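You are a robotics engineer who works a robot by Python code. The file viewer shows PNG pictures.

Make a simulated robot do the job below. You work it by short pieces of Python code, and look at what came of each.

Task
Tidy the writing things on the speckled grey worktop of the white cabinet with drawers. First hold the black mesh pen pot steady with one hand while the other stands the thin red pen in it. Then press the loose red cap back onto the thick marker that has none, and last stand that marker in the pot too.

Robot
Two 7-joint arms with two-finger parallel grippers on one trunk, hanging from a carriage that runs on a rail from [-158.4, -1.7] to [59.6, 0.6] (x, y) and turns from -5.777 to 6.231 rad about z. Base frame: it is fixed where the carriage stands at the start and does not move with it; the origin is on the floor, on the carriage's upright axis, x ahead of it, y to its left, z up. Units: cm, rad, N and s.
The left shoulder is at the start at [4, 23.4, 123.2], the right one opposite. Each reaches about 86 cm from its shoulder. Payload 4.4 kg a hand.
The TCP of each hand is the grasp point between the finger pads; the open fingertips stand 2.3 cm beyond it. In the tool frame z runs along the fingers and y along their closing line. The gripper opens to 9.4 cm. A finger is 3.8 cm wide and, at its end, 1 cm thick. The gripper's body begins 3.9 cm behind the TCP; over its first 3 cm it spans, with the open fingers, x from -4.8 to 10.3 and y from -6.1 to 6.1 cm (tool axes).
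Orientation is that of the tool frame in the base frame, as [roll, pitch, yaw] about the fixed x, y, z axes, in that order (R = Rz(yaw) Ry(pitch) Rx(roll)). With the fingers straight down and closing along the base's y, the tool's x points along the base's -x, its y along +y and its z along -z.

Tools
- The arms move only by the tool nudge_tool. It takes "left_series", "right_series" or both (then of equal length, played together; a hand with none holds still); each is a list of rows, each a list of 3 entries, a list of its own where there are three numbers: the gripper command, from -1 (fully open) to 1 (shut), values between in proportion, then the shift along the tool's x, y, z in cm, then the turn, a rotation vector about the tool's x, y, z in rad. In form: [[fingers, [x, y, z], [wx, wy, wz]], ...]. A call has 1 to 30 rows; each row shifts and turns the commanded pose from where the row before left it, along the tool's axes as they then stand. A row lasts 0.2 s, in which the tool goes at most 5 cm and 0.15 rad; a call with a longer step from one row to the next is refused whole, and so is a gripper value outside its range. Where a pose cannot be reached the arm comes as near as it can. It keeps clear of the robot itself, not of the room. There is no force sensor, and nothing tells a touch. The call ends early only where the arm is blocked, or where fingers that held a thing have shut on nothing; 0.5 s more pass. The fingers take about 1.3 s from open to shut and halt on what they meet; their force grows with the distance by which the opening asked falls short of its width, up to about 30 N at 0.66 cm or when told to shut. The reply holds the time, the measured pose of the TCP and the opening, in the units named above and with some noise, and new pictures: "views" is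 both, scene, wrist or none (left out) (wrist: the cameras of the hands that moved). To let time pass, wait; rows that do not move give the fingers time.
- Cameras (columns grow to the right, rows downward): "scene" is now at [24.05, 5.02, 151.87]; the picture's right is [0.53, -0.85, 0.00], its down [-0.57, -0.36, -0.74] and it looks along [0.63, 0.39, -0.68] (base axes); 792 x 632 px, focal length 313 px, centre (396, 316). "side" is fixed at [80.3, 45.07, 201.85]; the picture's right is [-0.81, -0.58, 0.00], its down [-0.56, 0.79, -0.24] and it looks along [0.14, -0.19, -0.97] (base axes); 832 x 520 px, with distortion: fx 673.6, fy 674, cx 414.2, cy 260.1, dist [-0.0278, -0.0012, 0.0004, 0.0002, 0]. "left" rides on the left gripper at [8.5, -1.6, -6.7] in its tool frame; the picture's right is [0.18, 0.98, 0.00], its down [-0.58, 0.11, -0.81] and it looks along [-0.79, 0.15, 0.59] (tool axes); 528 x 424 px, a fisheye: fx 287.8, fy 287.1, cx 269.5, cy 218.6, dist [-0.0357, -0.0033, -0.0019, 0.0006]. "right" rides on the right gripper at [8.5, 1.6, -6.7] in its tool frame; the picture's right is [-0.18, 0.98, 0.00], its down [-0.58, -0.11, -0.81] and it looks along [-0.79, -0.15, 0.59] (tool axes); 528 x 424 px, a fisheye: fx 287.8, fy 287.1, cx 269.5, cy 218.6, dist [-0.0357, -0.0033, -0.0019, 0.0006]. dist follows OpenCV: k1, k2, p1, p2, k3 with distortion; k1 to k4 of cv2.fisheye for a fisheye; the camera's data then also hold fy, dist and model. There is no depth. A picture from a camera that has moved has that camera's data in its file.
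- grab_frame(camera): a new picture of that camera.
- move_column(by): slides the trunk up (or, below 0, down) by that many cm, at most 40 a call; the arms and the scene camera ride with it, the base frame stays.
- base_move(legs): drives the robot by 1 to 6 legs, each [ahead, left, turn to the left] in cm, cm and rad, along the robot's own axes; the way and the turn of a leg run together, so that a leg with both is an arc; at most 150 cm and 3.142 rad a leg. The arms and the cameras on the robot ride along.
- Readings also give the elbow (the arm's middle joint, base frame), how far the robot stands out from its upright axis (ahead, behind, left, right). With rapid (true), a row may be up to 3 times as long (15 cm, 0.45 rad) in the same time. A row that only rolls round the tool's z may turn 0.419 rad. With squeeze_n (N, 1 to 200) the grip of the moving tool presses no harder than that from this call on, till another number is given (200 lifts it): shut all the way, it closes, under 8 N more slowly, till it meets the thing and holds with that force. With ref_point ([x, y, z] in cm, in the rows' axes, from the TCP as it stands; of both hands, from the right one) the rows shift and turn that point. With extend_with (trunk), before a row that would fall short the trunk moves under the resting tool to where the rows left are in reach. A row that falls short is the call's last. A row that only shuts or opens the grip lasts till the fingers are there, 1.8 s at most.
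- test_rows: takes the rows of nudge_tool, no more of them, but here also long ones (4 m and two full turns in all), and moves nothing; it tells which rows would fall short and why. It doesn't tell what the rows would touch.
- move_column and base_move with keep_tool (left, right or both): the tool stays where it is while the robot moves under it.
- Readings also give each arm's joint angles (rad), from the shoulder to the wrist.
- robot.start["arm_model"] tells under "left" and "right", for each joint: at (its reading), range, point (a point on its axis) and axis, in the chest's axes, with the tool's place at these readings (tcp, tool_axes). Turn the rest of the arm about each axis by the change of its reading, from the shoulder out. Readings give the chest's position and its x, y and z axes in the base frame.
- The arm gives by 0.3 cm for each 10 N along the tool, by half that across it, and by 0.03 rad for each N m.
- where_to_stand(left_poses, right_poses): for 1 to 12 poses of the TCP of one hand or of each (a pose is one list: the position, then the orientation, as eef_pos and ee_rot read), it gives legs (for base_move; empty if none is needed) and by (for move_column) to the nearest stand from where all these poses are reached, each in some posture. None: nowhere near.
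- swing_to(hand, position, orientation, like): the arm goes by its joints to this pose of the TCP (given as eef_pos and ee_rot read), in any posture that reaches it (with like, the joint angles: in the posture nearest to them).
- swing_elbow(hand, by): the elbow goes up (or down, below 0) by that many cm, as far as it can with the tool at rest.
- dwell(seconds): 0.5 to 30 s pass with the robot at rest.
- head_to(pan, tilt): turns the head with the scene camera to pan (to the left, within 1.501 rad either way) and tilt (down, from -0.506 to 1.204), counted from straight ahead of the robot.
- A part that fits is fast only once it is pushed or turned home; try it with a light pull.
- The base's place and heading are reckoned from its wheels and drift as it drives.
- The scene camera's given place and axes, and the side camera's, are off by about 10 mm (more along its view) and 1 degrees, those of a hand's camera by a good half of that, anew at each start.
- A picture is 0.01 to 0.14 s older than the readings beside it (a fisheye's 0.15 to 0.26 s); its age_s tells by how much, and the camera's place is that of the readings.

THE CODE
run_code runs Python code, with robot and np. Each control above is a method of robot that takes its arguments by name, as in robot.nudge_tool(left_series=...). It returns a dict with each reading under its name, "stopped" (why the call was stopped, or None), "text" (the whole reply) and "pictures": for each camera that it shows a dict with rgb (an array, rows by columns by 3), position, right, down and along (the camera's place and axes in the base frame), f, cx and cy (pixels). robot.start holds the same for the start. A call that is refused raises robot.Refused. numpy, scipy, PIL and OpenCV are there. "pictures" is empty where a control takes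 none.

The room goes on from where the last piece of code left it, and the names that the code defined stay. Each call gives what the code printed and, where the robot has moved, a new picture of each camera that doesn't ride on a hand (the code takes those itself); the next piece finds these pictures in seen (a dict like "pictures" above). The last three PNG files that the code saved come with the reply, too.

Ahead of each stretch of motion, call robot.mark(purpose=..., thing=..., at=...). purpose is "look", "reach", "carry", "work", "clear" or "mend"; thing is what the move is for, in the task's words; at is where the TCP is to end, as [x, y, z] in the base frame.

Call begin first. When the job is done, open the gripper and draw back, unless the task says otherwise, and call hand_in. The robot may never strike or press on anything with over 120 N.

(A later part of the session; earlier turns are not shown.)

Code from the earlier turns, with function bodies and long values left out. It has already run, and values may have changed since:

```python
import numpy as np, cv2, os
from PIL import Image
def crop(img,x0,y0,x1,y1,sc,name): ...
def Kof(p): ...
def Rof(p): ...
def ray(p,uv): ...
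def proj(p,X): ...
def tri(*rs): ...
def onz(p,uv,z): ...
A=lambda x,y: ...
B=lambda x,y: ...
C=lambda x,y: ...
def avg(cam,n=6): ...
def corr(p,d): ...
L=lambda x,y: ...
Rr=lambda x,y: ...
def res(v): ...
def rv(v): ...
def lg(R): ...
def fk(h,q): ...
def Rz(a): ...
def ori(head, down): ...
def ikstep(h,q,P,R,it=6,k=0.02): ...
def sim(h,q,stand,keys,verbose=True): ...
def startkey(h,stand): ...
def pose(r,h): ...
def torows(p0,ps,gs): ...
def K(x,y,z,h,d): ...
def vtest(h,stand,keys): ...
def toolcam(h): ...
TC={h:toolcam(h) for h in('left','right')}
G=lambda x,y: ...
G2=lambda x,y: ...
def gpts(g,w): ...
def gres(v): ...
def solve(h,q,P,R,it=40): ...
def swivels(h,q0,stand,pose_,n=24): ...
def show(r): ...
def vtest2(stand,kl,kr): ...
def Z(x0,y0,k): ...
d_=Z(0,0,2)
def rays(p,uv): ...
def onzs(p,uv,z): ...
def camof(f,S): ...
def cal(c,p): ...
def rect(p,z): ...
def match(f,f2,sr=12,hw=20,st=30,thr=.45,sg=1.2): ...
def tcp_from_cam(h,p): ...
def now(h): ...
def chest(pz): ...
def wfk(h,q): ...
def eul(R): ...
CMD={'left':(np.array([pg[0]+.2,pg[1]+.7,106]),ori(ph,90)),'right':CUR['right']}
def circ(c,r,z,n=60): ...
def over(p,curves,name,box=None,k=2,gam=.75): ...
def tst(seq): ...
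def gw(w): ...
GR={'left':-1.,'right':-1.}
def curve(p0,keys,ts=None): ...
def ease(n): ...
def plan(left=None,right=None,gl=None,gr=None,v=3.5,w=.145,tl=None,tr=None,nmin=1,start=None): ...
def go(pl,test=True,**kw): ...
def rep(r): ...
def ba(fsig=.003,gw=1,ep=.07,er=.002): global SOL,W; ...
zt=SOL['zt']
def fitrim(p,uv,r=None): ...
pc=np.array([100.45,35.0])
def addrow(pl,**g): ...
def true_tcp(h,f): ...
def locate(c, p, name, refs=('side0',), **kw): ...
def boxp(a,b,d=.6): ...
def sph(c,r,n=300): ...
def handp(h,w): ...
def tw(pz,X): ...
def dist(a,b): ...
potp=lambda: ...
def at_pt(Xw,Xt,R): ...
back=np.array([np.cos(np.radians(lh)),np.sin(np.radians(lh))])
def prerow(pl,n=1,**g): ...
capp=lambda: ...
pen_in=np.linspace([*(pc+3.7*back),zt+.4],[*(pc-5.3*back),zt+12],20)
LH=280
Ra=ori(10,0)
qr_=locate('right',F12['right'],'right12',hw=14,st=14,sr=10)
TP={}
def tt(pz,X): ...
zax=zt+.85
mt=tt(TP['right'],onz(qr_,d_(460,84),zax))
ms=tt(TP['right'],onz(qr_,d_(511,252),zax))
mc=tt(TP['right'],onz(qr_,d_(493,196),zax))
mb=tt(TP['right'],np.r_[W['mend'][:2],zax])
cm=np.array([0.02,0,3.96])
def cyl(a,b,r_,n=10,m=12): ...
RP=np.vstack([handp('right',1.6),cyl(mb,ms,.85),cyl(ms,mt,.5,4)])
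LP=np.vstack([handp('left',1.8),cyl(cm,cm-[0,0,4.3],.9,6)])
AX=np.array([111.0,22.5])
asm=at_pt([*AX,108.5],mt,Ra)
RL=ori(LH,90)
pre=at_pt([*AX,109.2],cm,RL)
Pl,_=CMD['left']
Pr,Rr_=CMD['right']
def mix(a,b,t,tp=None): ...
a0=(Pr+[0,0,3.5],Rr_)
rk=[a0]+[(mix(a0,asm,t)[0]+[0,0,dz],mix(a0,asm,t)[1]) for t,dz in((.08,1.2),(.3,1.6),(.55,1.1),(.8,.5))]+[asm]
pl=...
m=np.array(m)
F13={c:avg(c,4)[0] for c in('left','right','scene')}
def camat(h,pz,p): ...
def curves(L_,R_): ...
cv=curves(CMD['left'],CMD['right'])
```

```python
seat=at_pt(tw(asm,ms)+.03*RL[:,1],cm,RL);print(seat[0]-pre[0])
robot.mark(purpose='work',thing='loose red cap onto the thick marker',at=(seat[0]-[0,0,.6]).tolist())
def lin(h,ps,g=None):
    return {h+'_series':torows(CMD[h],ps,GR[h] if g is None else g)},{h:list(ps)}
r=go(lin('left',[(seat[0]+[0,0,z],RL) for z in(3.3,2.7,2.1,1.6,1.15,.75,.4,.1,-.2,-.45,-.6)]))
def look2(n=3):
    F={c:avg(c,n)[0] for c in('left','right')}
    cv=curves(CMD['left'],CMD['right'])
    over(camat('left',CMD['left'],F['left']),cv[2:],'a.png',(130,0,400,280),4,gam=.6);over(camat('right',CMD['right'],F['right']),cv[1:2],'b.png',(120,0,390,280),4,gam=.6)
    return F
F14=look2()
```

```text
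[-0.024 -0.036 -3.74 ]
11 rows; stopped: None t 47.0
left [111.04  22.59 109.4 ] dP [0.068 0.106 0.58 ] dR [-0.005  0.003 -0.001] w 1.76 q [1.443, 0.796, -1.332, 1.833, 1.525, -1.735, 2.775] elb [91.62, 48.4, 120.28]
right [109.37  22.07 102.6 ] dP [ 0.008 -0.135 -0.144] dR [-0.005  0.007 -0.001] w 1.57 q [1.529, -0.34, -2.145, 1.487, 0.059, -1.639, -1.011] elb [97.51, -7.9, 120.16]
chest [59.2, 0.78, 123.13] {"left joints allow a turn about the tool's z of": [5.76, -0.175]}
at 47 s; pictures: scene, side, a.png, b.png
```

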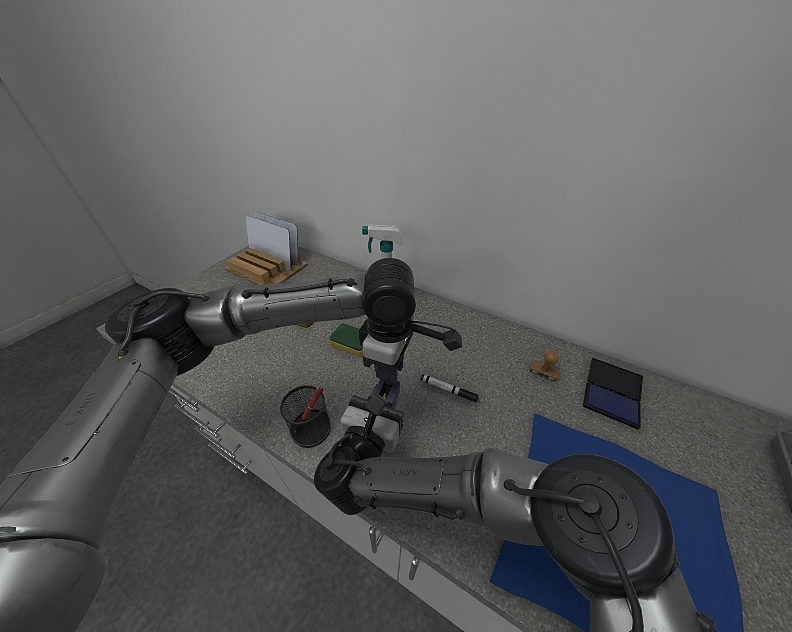

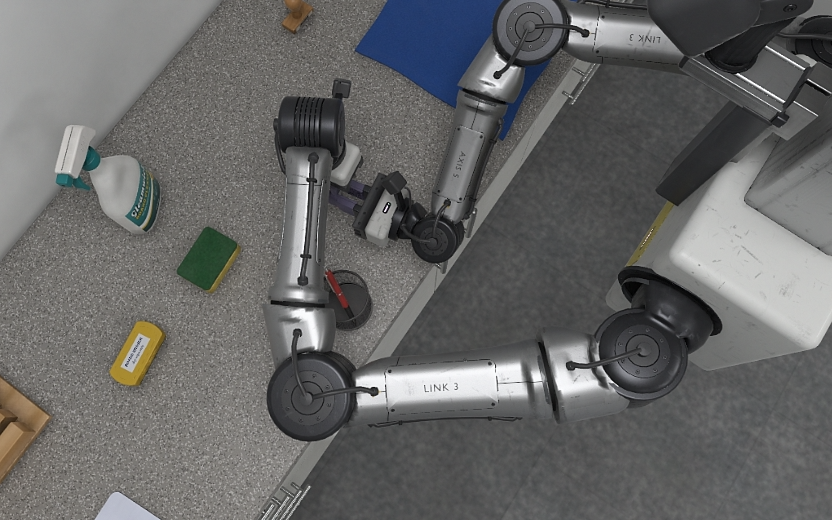

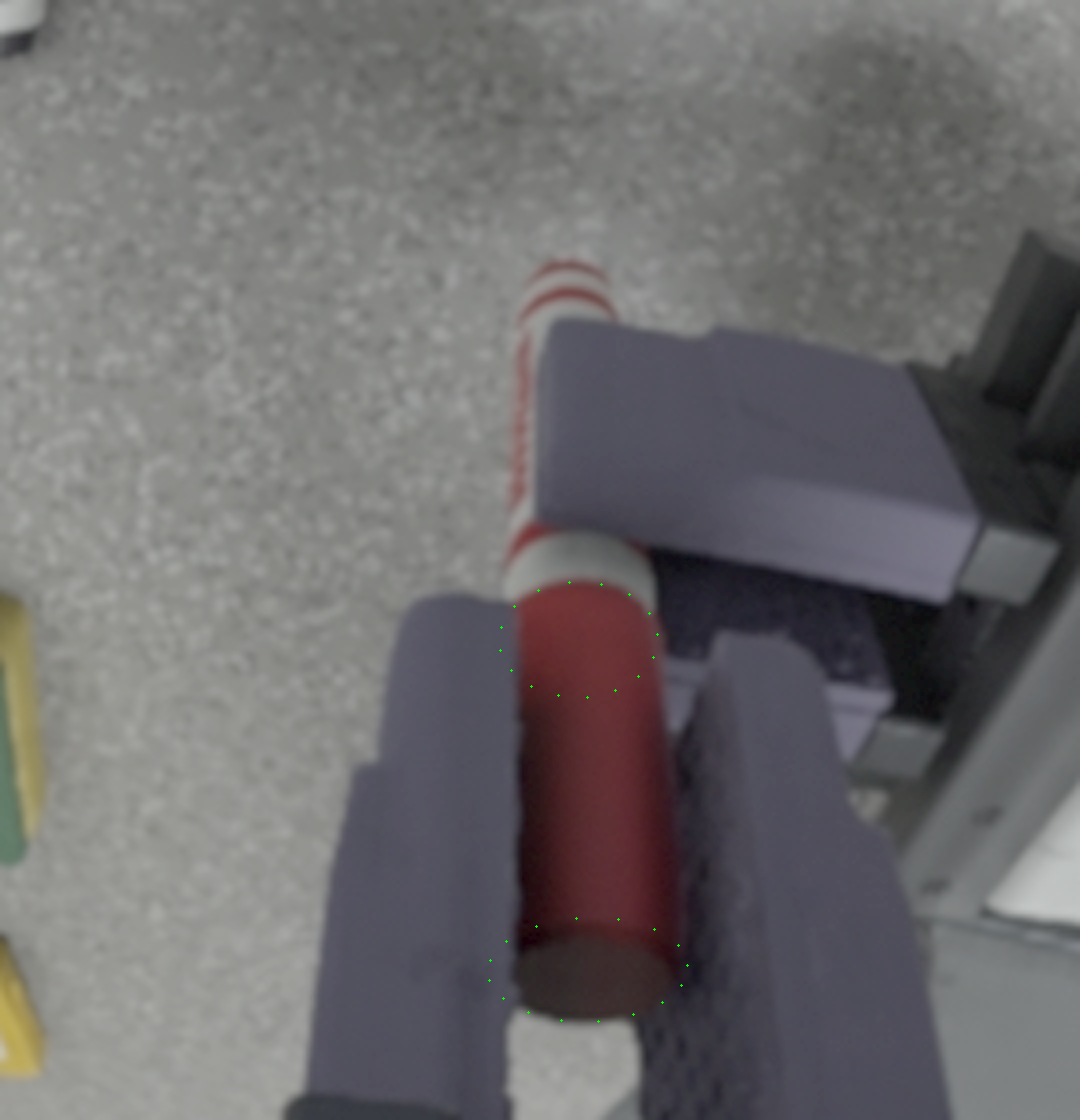

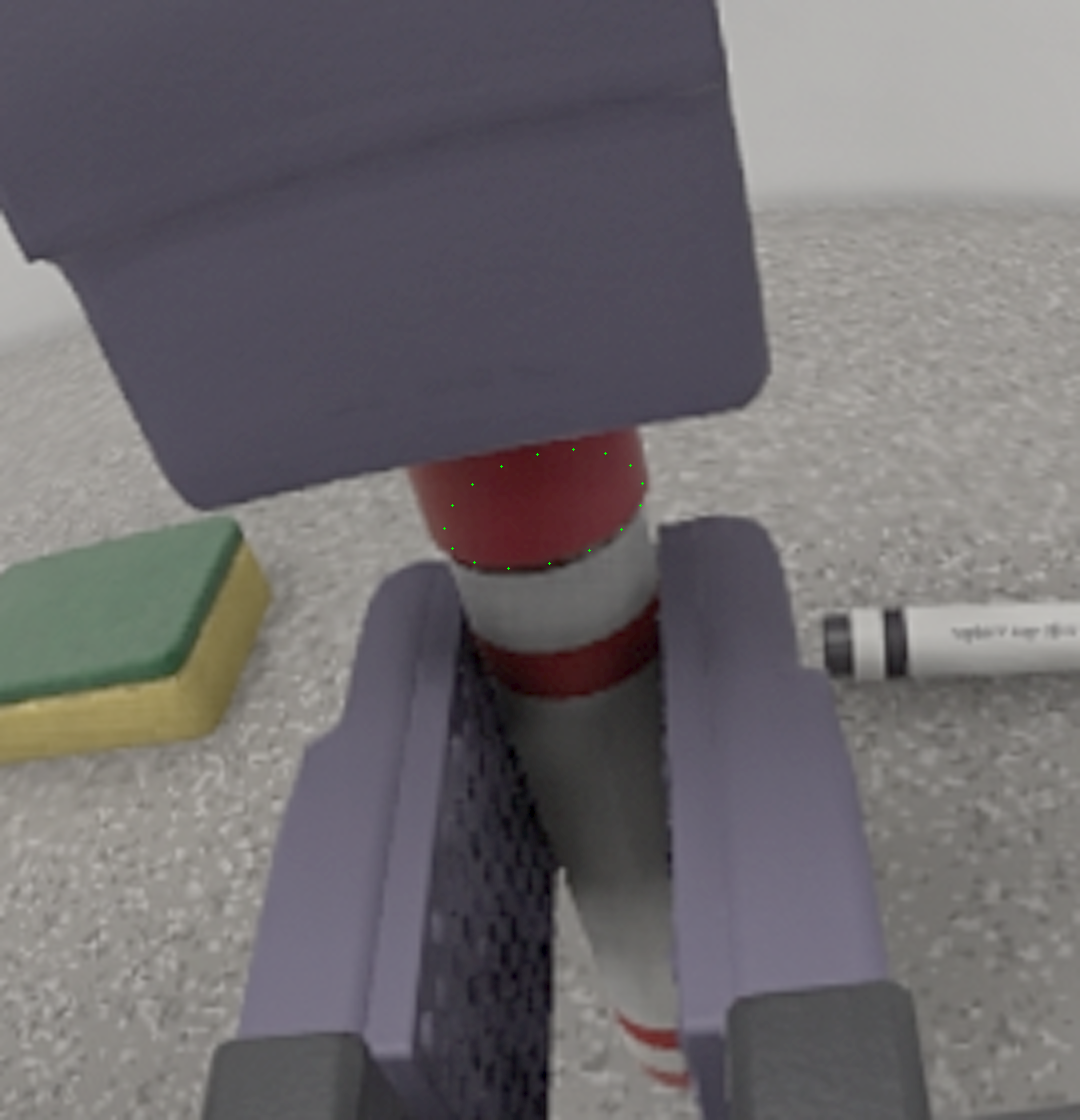

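```python
r=go(lin('left',[(seat[0]+[0,0,z],RL) for z in(-.8,-1.0)]))
F15=look2()
def strip(Fs,name):
    t=[cv2.resize(F['right']['rgb'][95:185,210:300],None,fx=6,fy=6,interpolation=cv2.INTER_CUBIC) for F in Fs]
    Image.fromarray((255*(np.hstack(t)/255.)**.6).astype(np.uint8)).save(name)
strip([F13,F14,F15],'c.png')
for F in(F13,F14,F15): print(F['right']['rgb'][136:168,246:250,1].mean(1).round(0).astype(int))
```

```text
2 rows; stopped: None t 47.7
left [111.02  22.58 108.91] dP [0.048 0.096 0.49 ] dR [-0.005  0.005  0.   ] w 1.76 q [1.438, 0.798, -1.332, 1.833, 1.524, -1.731, 2.773] elb [91.7, 48.79, 119.98]
right [109.43  22.15 102.48] dP [ 0.068 -0.055 -0.264] dR [-0.007  0.009  0.002] w 1.57 q [1.527, -0.342, -2.147, 1.485, 0.059, -1.637, -1.011] elb [97.44, -8.22, 119.94]
chest [59.2, 0.77, 123.13] {"left joints allow a turn about the tool's z of": [5.76, -0.175]}
[75 80 88 94 94 92 93 88 77 69 68 69 68 66 66 64 62 59 57 57 55 52 50 48 47 42 27  6  4  4  4  3]
[ 8  8  8  8 10  8  8 23 47 55 52 52 54 55 54 53 51 49 47 47 46 42 38 34 32 28 17  4  3  2  2  2]
[ 7  8  8  8  8  8  7  7 18 50 50 48 48 48 48 48 46 44 42 41 42 42 38 34 31 27 16  3  2  2  2  2]
at 48 s; pictures: scene, side, a.png, b.png, c.png
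```

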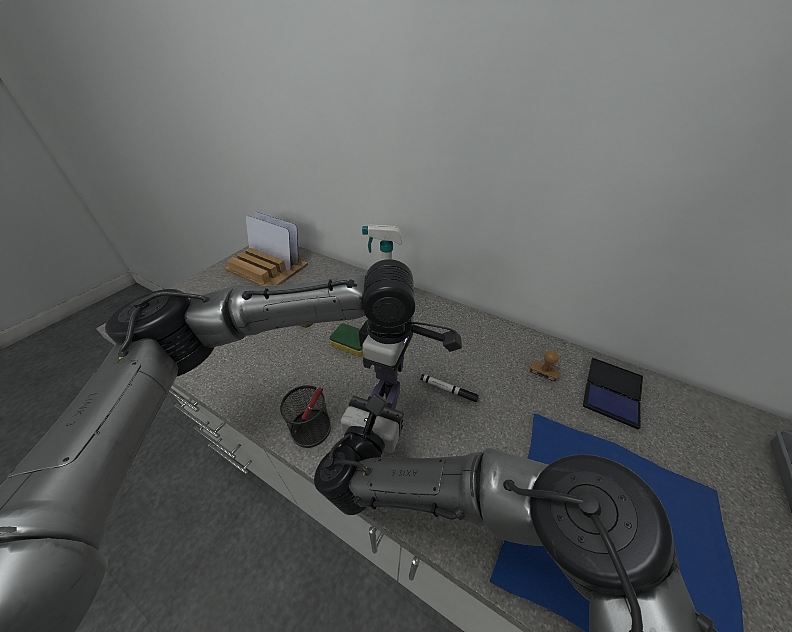

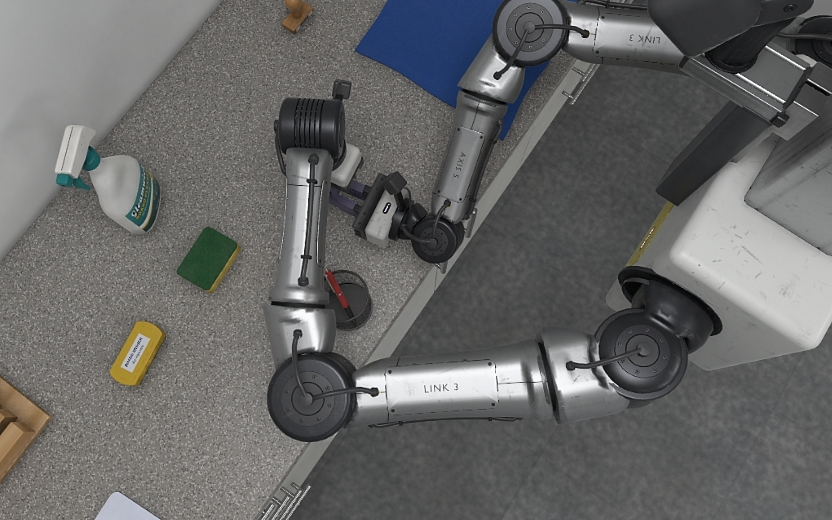

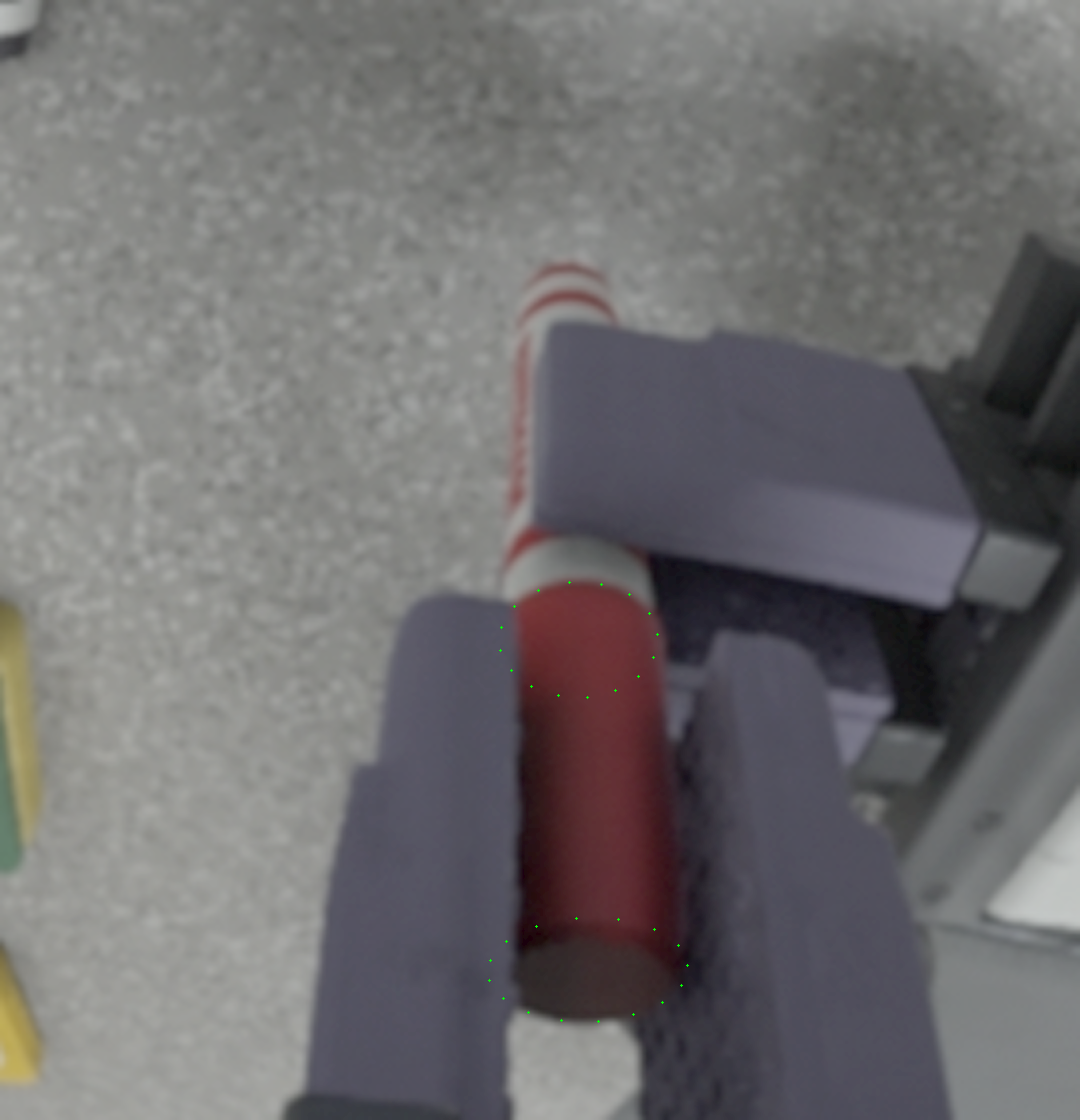

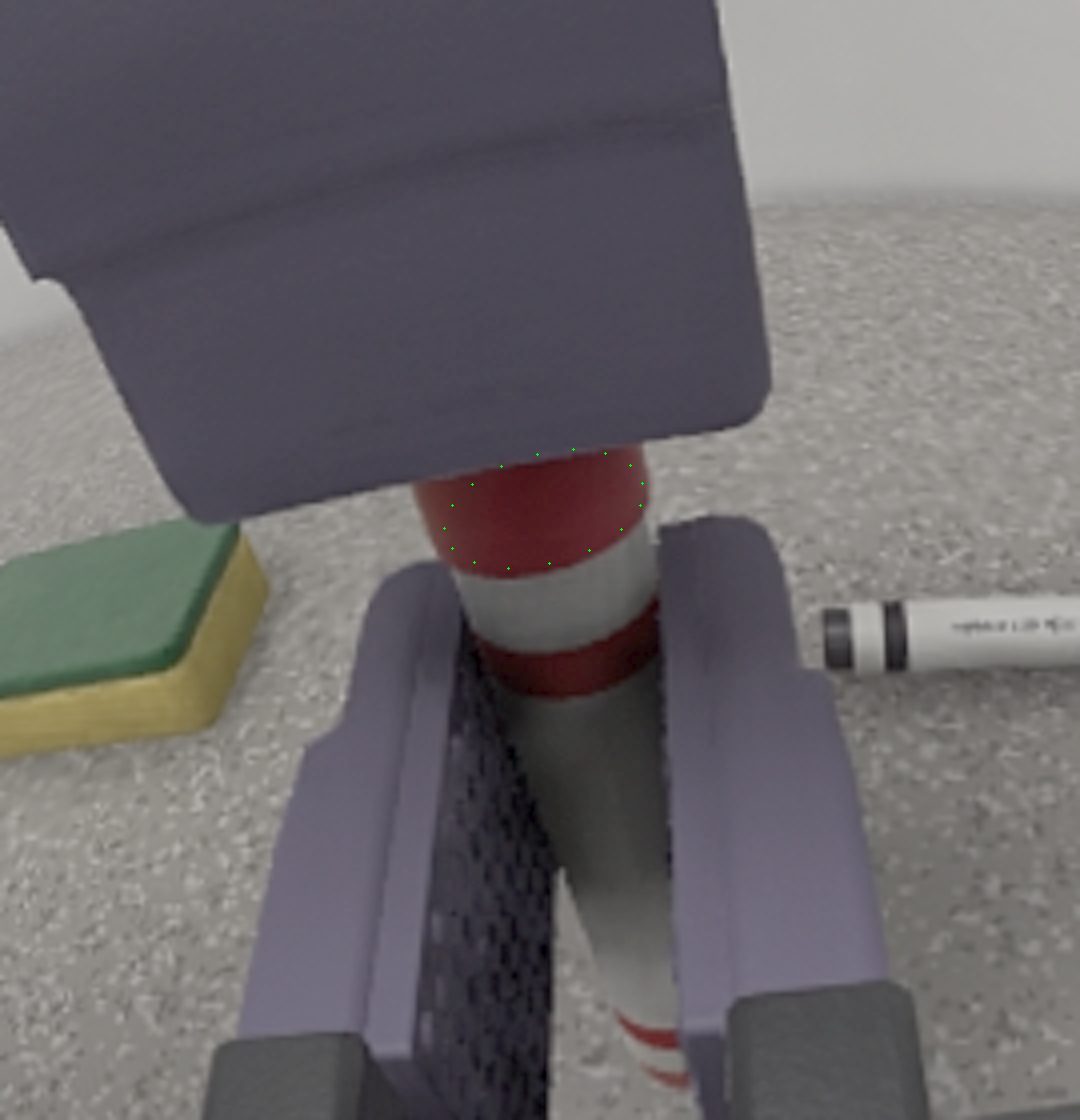

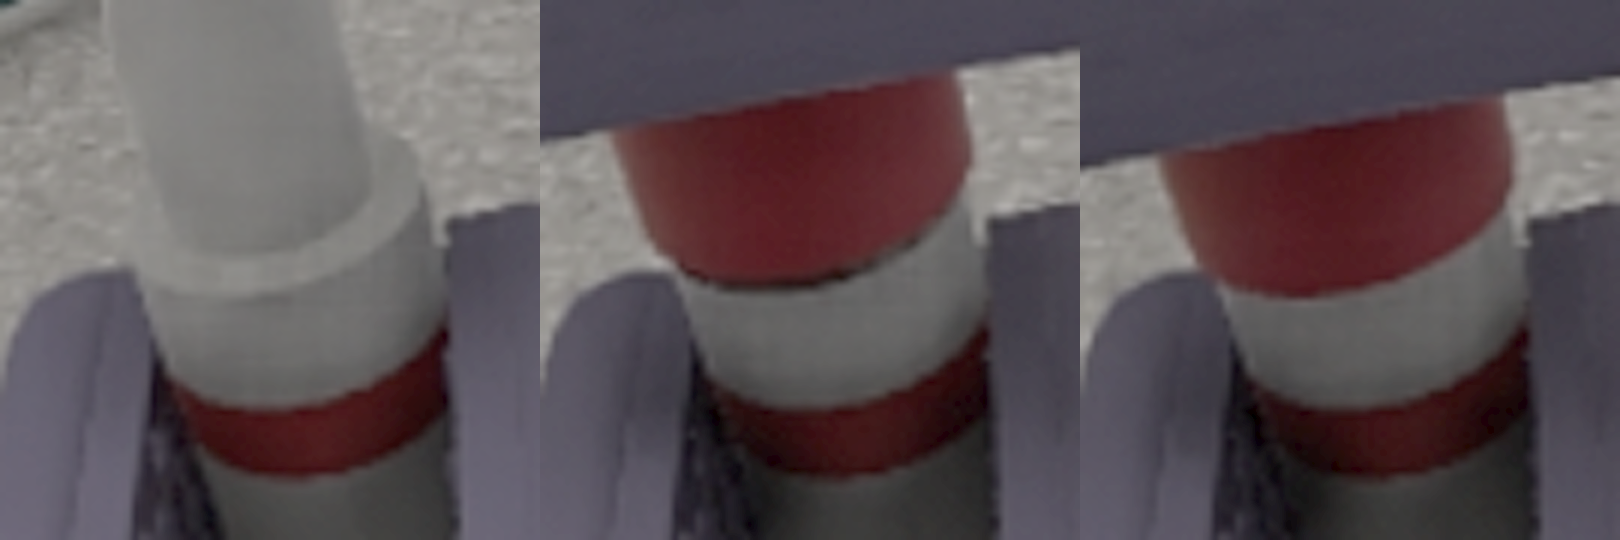

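```python
robot.mark(purpose='work',thing='red cap on the marker, light pull',at=(seat[0]+[0,0,.22]).tolist())
r=go(lin('left',[(seat[0]+[0,0,z],RL) for z in(-.6,-.2,.08,.22)]))
F16=look2()
strip([F14,F15,F16],'c.png')
for F in(F14,F15,F16): print(F['right']['rgb'][136:168,246:250,1].mean(1).round(0).astype(int))
for F in(F14,F15,F16): print(F['right']['rgb'][104:124,246:250,2].mean(1).round(0).astype(int))
def shift(a,b,sl):
    A_=a[sl].mean(2).astype(np.float32);B_=b[sl].mean(2).astype(np.float32);return cv2.phaseCorrelate(A_-A_.mean(),B_-B_.mean(),cv2.createHanningWindow(A_.shape[::-1],cv2.CV_32F))
for F in(F14,F15,F16): print(shift(F13['right']['rgb'],F['right']['rgb'],np.s_[110:230,340:460]))
```

```text
4 rows; stopped: None t 48.7
left [110.91  22.56 109.43] dP [-0.062  0.076 -0.21 ] dR [-0.001  0.001  0.   ] w 1.76 q [1.445, 0.796, -1.328, 1.834, 1.527, -1.74, 2.777] elb [91.46, 48.46, 120.3]
right [109.37  22.24 103.01] dP [0.008 0.035 0.266] dR [-0.002  0.001  0.002] w 1.57 q [1.534, -0.34, -2.142, 1.489, 0.058, -1.642, -1.012] elb [97.39, -8.19, 120.3]
chest [59.2, 0.78, 123.13] {"left joints allow a turn about the tool's z of": [5.76, -0.175]}
[ 8  8  8  8 10  8  8 23 47 55 52 52 54 55 54 53 51 49 47 47 46 42 38 34 32 28 17  4  3  2  2  2]
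[ 7  8  8  8  8  8  7  7 18 50 50 48 48 48 48 48 46 44 42 41 42 42 38 34 31 27 16  3  2  2  2  2]
[ 6  6  6  7  6  7  6 12 27 48 48 47 46 46 46 45 43 42 41 40 40 39 37 32 30 26 16  4  3  2  2  2]
[41 39 40 40 40 38 36 30 16  8  7  7  7  7  7  8  8  8  8  8]
[38 39 39 38 38 38 38 38 37 37 36 32 18  8  7  7  6  7  8  8]
[37 37 38 37 36 36 36 36 35 34 32 27  9  7  6  6  6  6  6  6]
((0.7125248229621803, -1.4273930246484596), 0.9846171016163296)
((0.8455590540472144, -2.901809599078092), 0.924658088154263)
((0.7858418363036463, 0.7932535975562374), 0.9388751286930508)
at 49 s; pictures: scene, side, a.png, b.png, c.png
```

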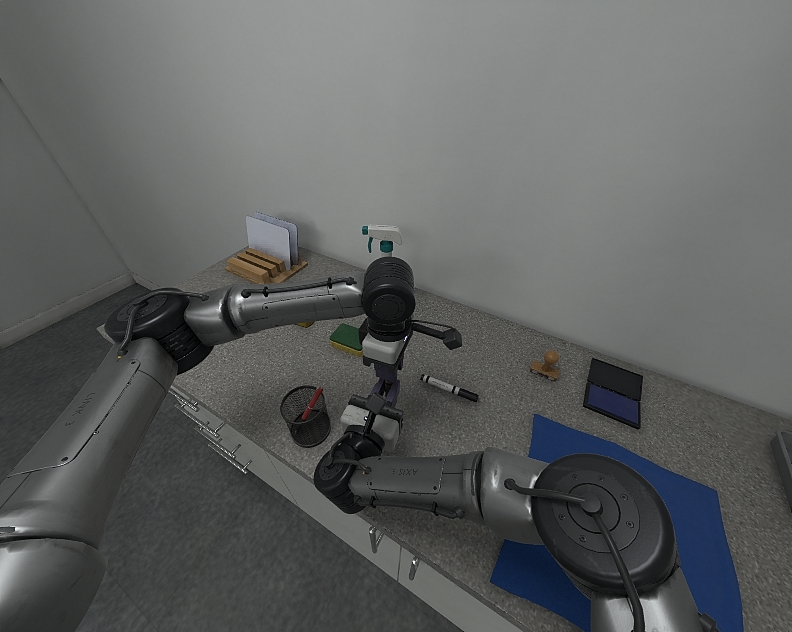

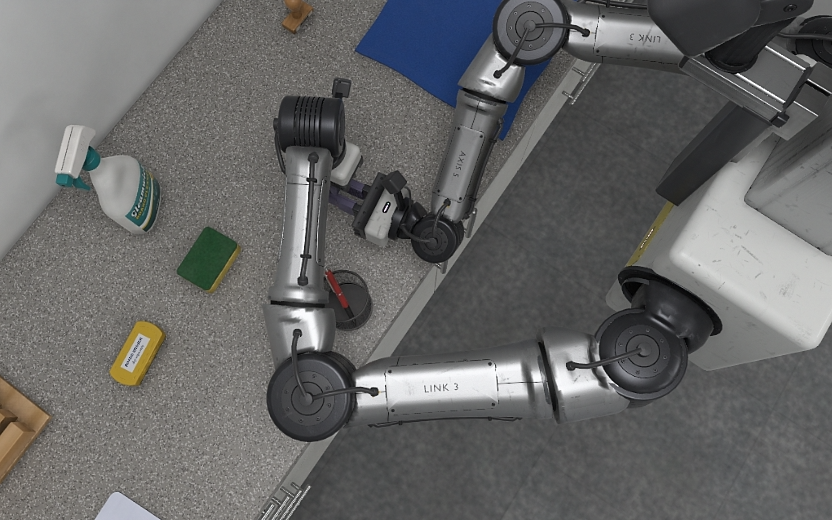

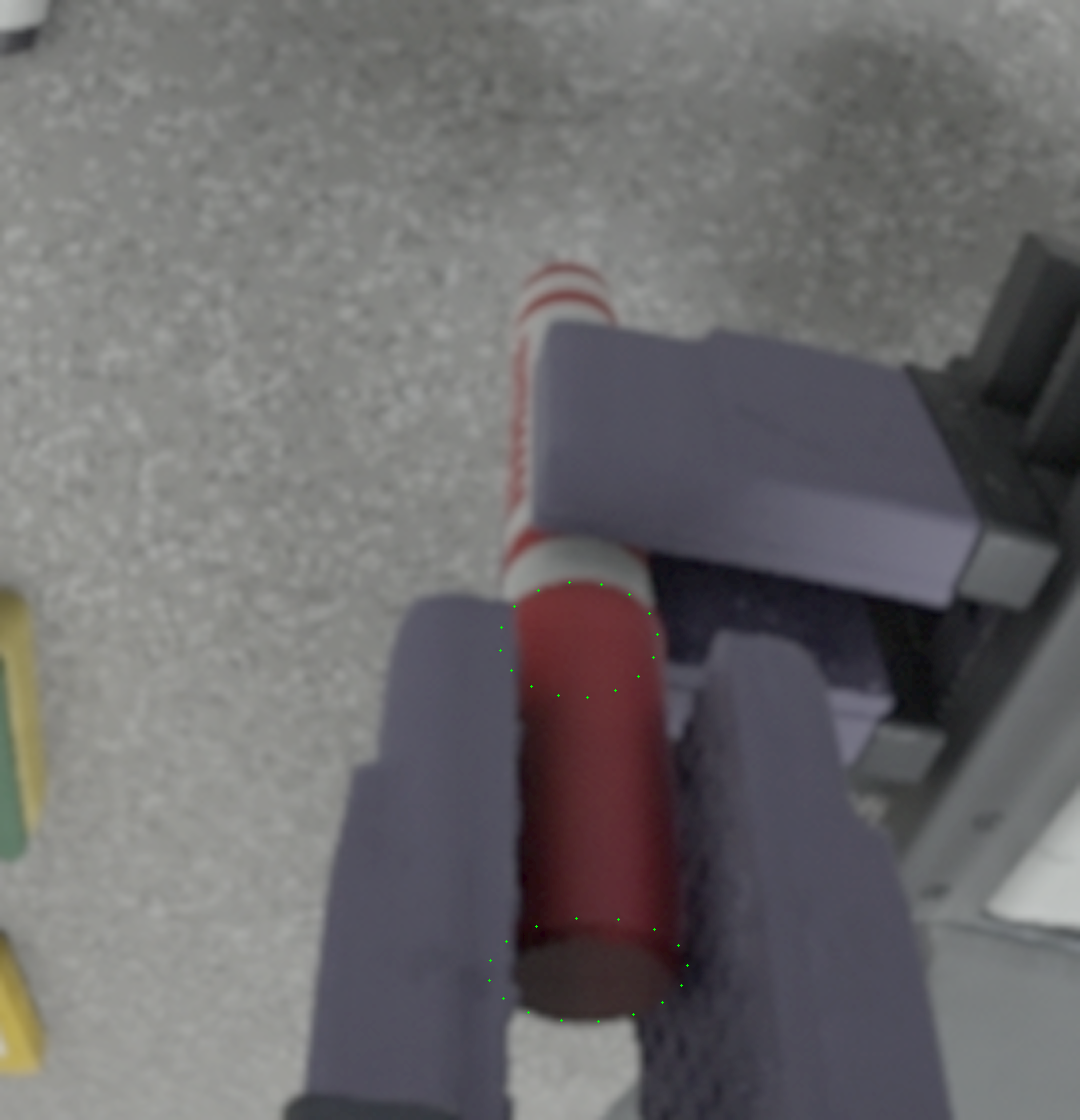

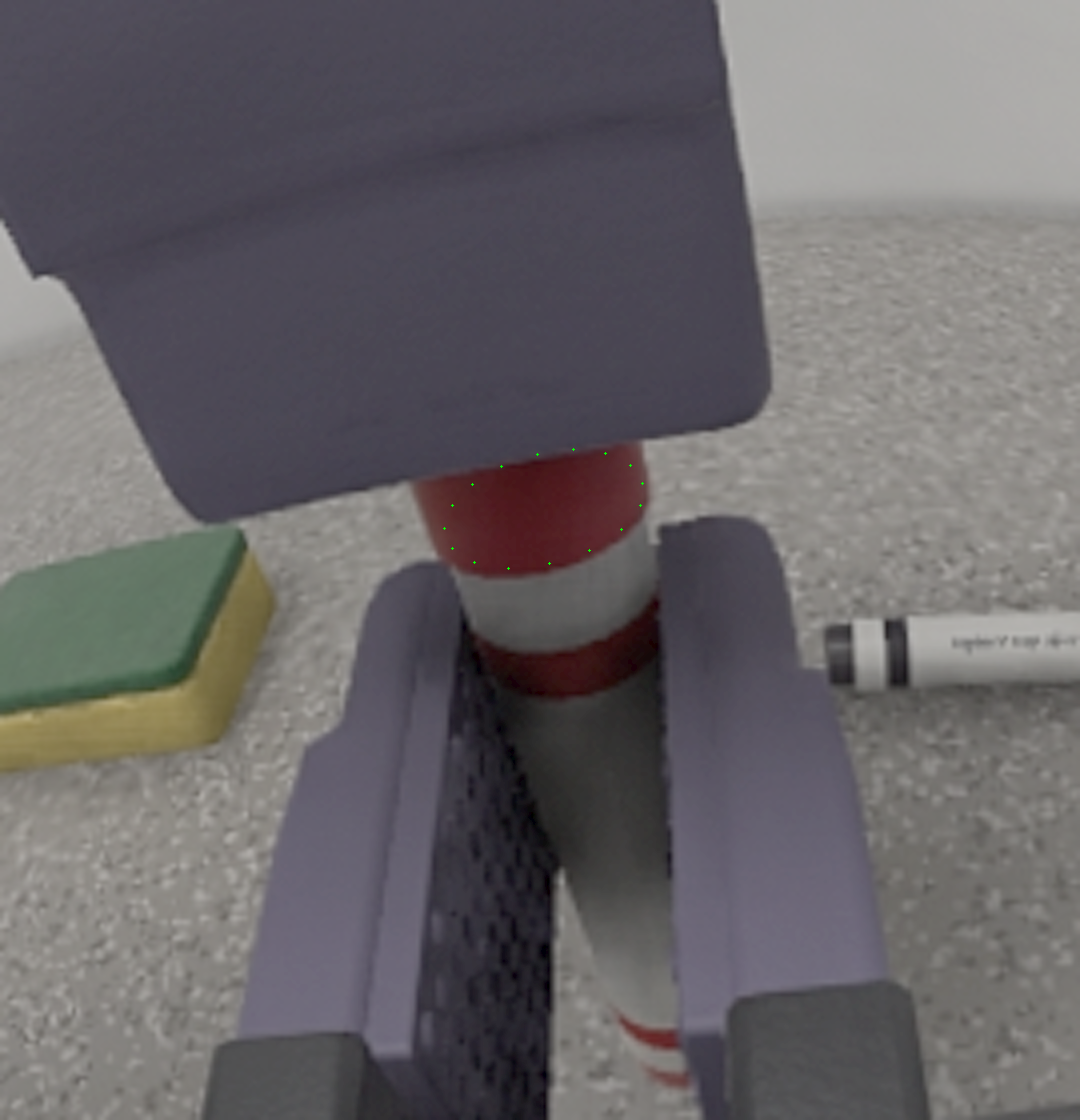

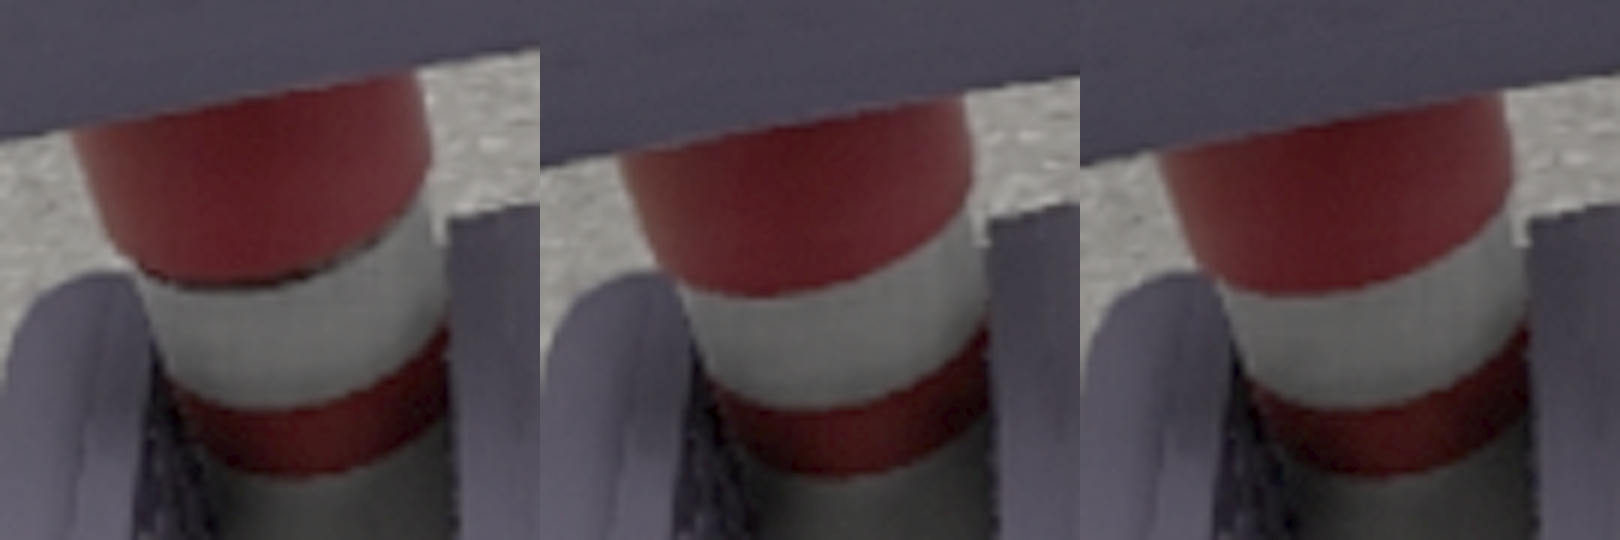

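```python
Fs=cal('side',avg('side',3)[0]);Fc=cal('scene',avg('scene',3)[0])
pen_in=np.linspace([*(pc+3.7*back),zt+.4],[*(pc-5.3*back),zt+11.8],20)
over(Fs,[pen_in[::3],circ(pc,4,zt+9.6,20)],'a.png',(300,255,390,345),9);over(Fc,[pen_in[::3],circ(pc,4,zt+9.6,20)],'b.png',(265,370,350,455),9)
mbl=cm+[0,0,ms[0]-mb[0]]
n65=np.array([np.cos(np.radians(63)),np.sin(np.radians(63))])
abv=at_pt([*(pc+2.1*n65),zt+11.8],mbl,ori(246,90));fin=at_pt([*(pc+1.1*n65),zt+.5],mbl,ori(243,81.5))
print(abv[0],fin[0],fin[1][:,2])
LP2=np.vstack([LP,cyl(cm,mbl,.85,20)]);penc=cyl(pen_in[0],pen_in[-1],.55,30)
for t in np.linspace(0,1,6):
    A_=tw(mix(abv,fin,t),LP2);print('%.2f %.2f'%(dist(A_,penc),dist(A_,potp())-.25))
rback=(asm[0]-4*Ra[:,2]+[0,0,.3],Ra);raway=(asm[0]+[-7,-11,5],ori(15,8))
pl=plan(left=[(seat[0]+[.3,.1,2.5],RL),(np.array([107.5,33,117.8]),ori(260,90)),abv],right=[rback,raway],tl=[.25,.7,1],tr=[.25,1],gr=gw(5),v=2.8,w=.12,start={'left':seat,'right':asm})
m=[]
for a,b in zip(pl[1]['left'],pl[1]['right']):
    A_=tw(a,LP2);B_=tw(b,handp('right',4));m.append([dist(A_,B_),dist(A_,penc),dist(A_,potp()),dist(B_,potp())])
print(np.array(m).T.round(1))
print(tst([(seat,rback),(abv,raway),(fin,raway),((fin[0]+[-3,4,11],fin[1]),raway)]))
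```

```text
[101.412  36.889 115.913] [101.841  37.73  104.466] [-0.067 -0.132 -0.989]
3.42 2.15
2.08 1.12
0.88 1.17
0.19 1.09
0.23 0.87
0.37 0.55
[[ 1.1  1.3  2.3  3.2  3.5  3.7  4.5  6.4  8.9 11.4 13.6 13.9 14.6 15.4 15.5]
 [10.  10.3 10.5 10.4 10.   8.6  6.6  4.5  3.1  2.4  1.8  1.7  2.5  3.1  3.4]
 [11.5 11.6 11.6 11.6 11.1  9.8  8.1  6.5  5.4  4.8  4.1  3.6  3.1  2.7  2.4]
 [ 5.2  5.1  5.1  5.3  5.7  6.2  7.   7.9  9.  10.3 11.7 13.2 14.9 16.2 16.9]]
every row is in reach
at 49 s; pictures: scene, side, a.png, b.png
```

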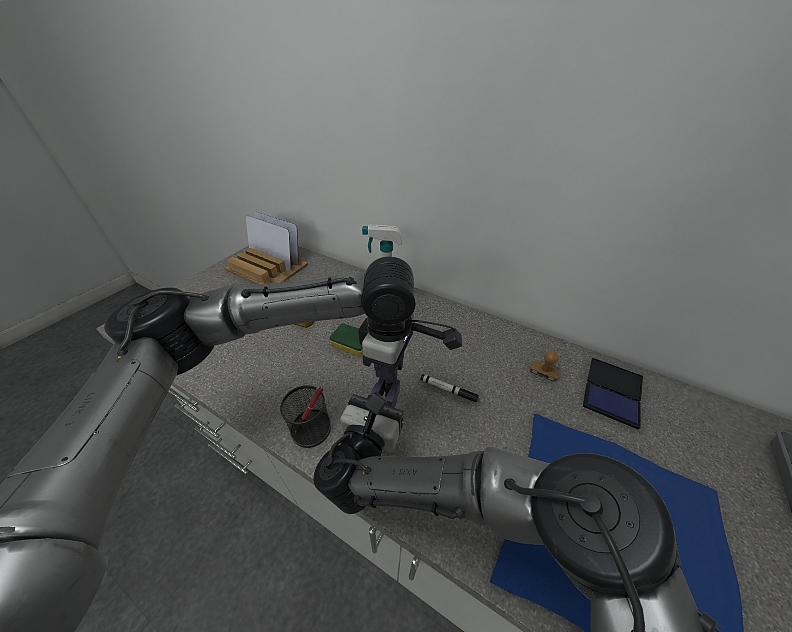

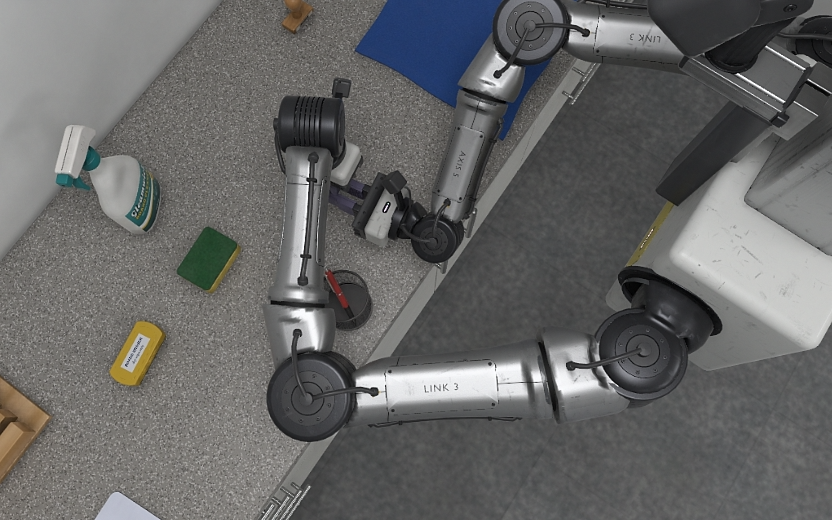

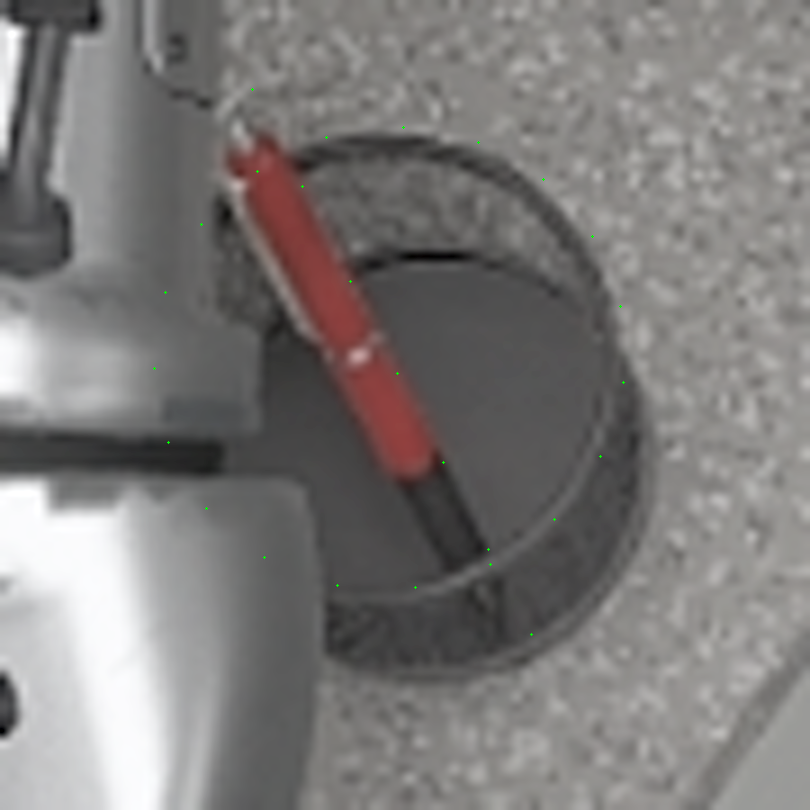

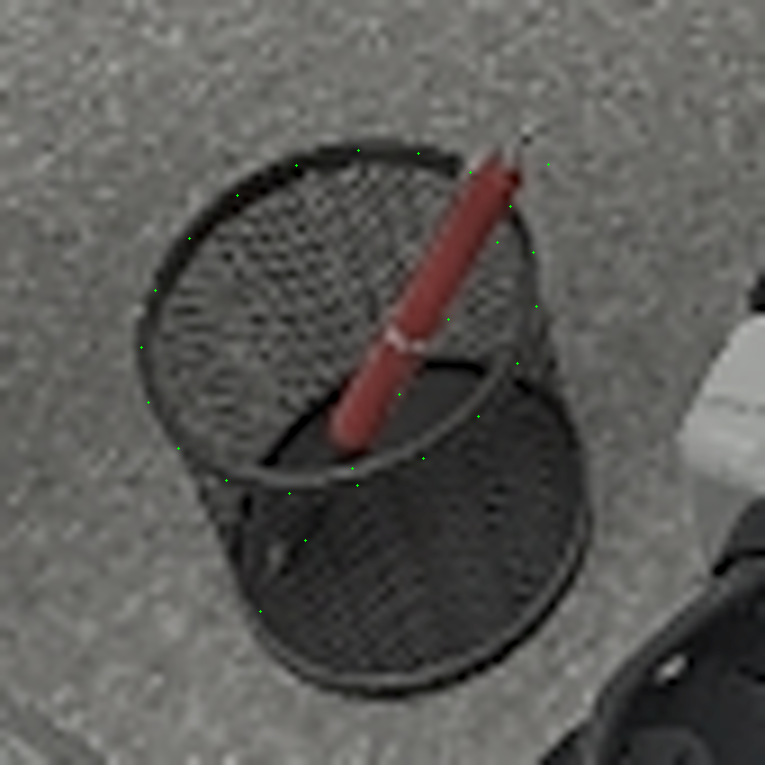

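```python
za=Z(300,255,9);zb=Z(265,370,9)
p1=tri(ray(Fs,za(246,142)),ray(Fc,zb(508,163)))[0];p2=tri(ray(Fs,za(415,467)),ray(Fc,zb(345,440)))[0];dd=(p1-p2)/np.linalg.norm(p1-p2)
pen_in=np.linspace(p1-13.2*dd,p1+1.0*dd,20);penc=cyl(pen_in[0],pen_in[-1],.55,30);print(pen_in[[0,-1]],(pen_in[[0,8,-1],:2]-pc)@n65)
pc=np.array([100.47,35.1])
abv=at_pt([*(pc-2.0*n65),zt+11.8],mbl,ori(246,92));fin=at_pt([*(pc-.9*n65),zt+.45],mbl,ori(243,100))
for t in np.linspace(0,1,6):
    A_=tw(mix(abv,fin,t),LP2);print('%.2f %.2f %.1f'%(dist(A_,penc),dist(A_,potp())-.25,dist(A_,tw(raway,handp('right',5)))))
raway=(asm[0]+[-6,-13,3],ori(15,8))
st={'left':seat,'right':asm}
pl=plan(left=[(seat[0]+[.3,.1,2.5],RL),(np.array([107.0,28.5,117.0]),ori(264,90)),abv],right=[rback,raway],tl=[.25,.65,1],tr=[.25,1],gr=gw(6),v=2.6,w=.1,start=st)
m=[]
for a,b in zip(pl[1]['left'],pl[1]['right']):
    A_=tw(a,LP2);B_=tw(b,handp('right',5));m.append([dist(A_,B_),dist(A_,penc),dist(A_,potp()),dist(B_,potp())])
m=np.array(m);print(m.T.round(1));assert m.min()>1.2
pl[0]['left_series']=torows(CMD['left'],[seat,seat],1)+pl[0]['left_series'];pl[0]['right_series']=[[1.,[0,0,0],[0,0,0]],[gw(4.5),[0,0,0],[0,0,0]]]+pl[0]['right_series']
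pl[0]['left_series'][1]=[1.,[0,0,0],[0,0,0]]
robot.mark(purpose='carry',thing='capped thick marker',at=fin[0].tolist())
r=go(pl)
F17={c:avg(c,3)[0] for c in('left','scene')}
cv=[tw(CMD['left'],cyl(cm,mbl,.83,2,16)),pen_in,circ(pc,4,zt+9.6),circ(pc,3.9,zt+.3)]
over(camat('left',CMD['left'],F17['left']),cv,'a.png',gam=.6);over(cal('scene',F17['scene']),[c[::3] for c in cv],'b.png',(230,300,400,470),6)
```

```text
[[ 97.443  37.063  91.377]
 [104.849  33.314 102.898]] [0.473 0.482 0.495]
3.19 2.18 11.9
1.95 1.22 10.2
0.93 1.24 8.3
0.41 1.11 6.7
0.45 0.85 5.7
0.71 0.51 5.4
[[ 1.5  1.9  3.   3.6  3.2  3.   3.9  6.   8.6 10.9 11.8 13.4 14.5]
 [10.7 11.  11.2 11.1 10.1  8.4  6.3  4.5  2.9  1.6  1.7  2.7  3.2]
 [11.6 11.6 11.6 11.5 10.6  8.9  7.2  5.7  4.3  3.2  2.8  2.6  2.4]
 [ 5.2  5.1  5.2  5.6  6.2  7.1  8.4  9.8 11.6 13.5 15.5 17.2 18.1]]
15 rows; stopped: None t 52.7
left [ 99.4   32.91 115.85] dP [ 0.017 -0.007 -0.056] dR [-0.001  0.003 -0.   ] w 1.76 q [1.574, 1.197, -1.279, 2.189, 1.721, -1.831, 2.166] elb [80.14, 57.85, 123.84]
right [103.39   9.11 105.84] dP [ 0.028 -0.095  0.096] dR [-0.004  0.     0.001] w 5.98 q [1.47, 0.091, -1.955, 2.112, -0.094, -1.763, -1.258] elb [100.25, -23.78, 118.15]
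chest [59.28, 0.64, 122.99] {"left joints allow a turn about the tool's z of": [5.061, -0.698], "right joints allow a turn about the tool's z of": [4.189, -2.618]}
at 53 s; pictures: scene, side, a.png, b.png
```

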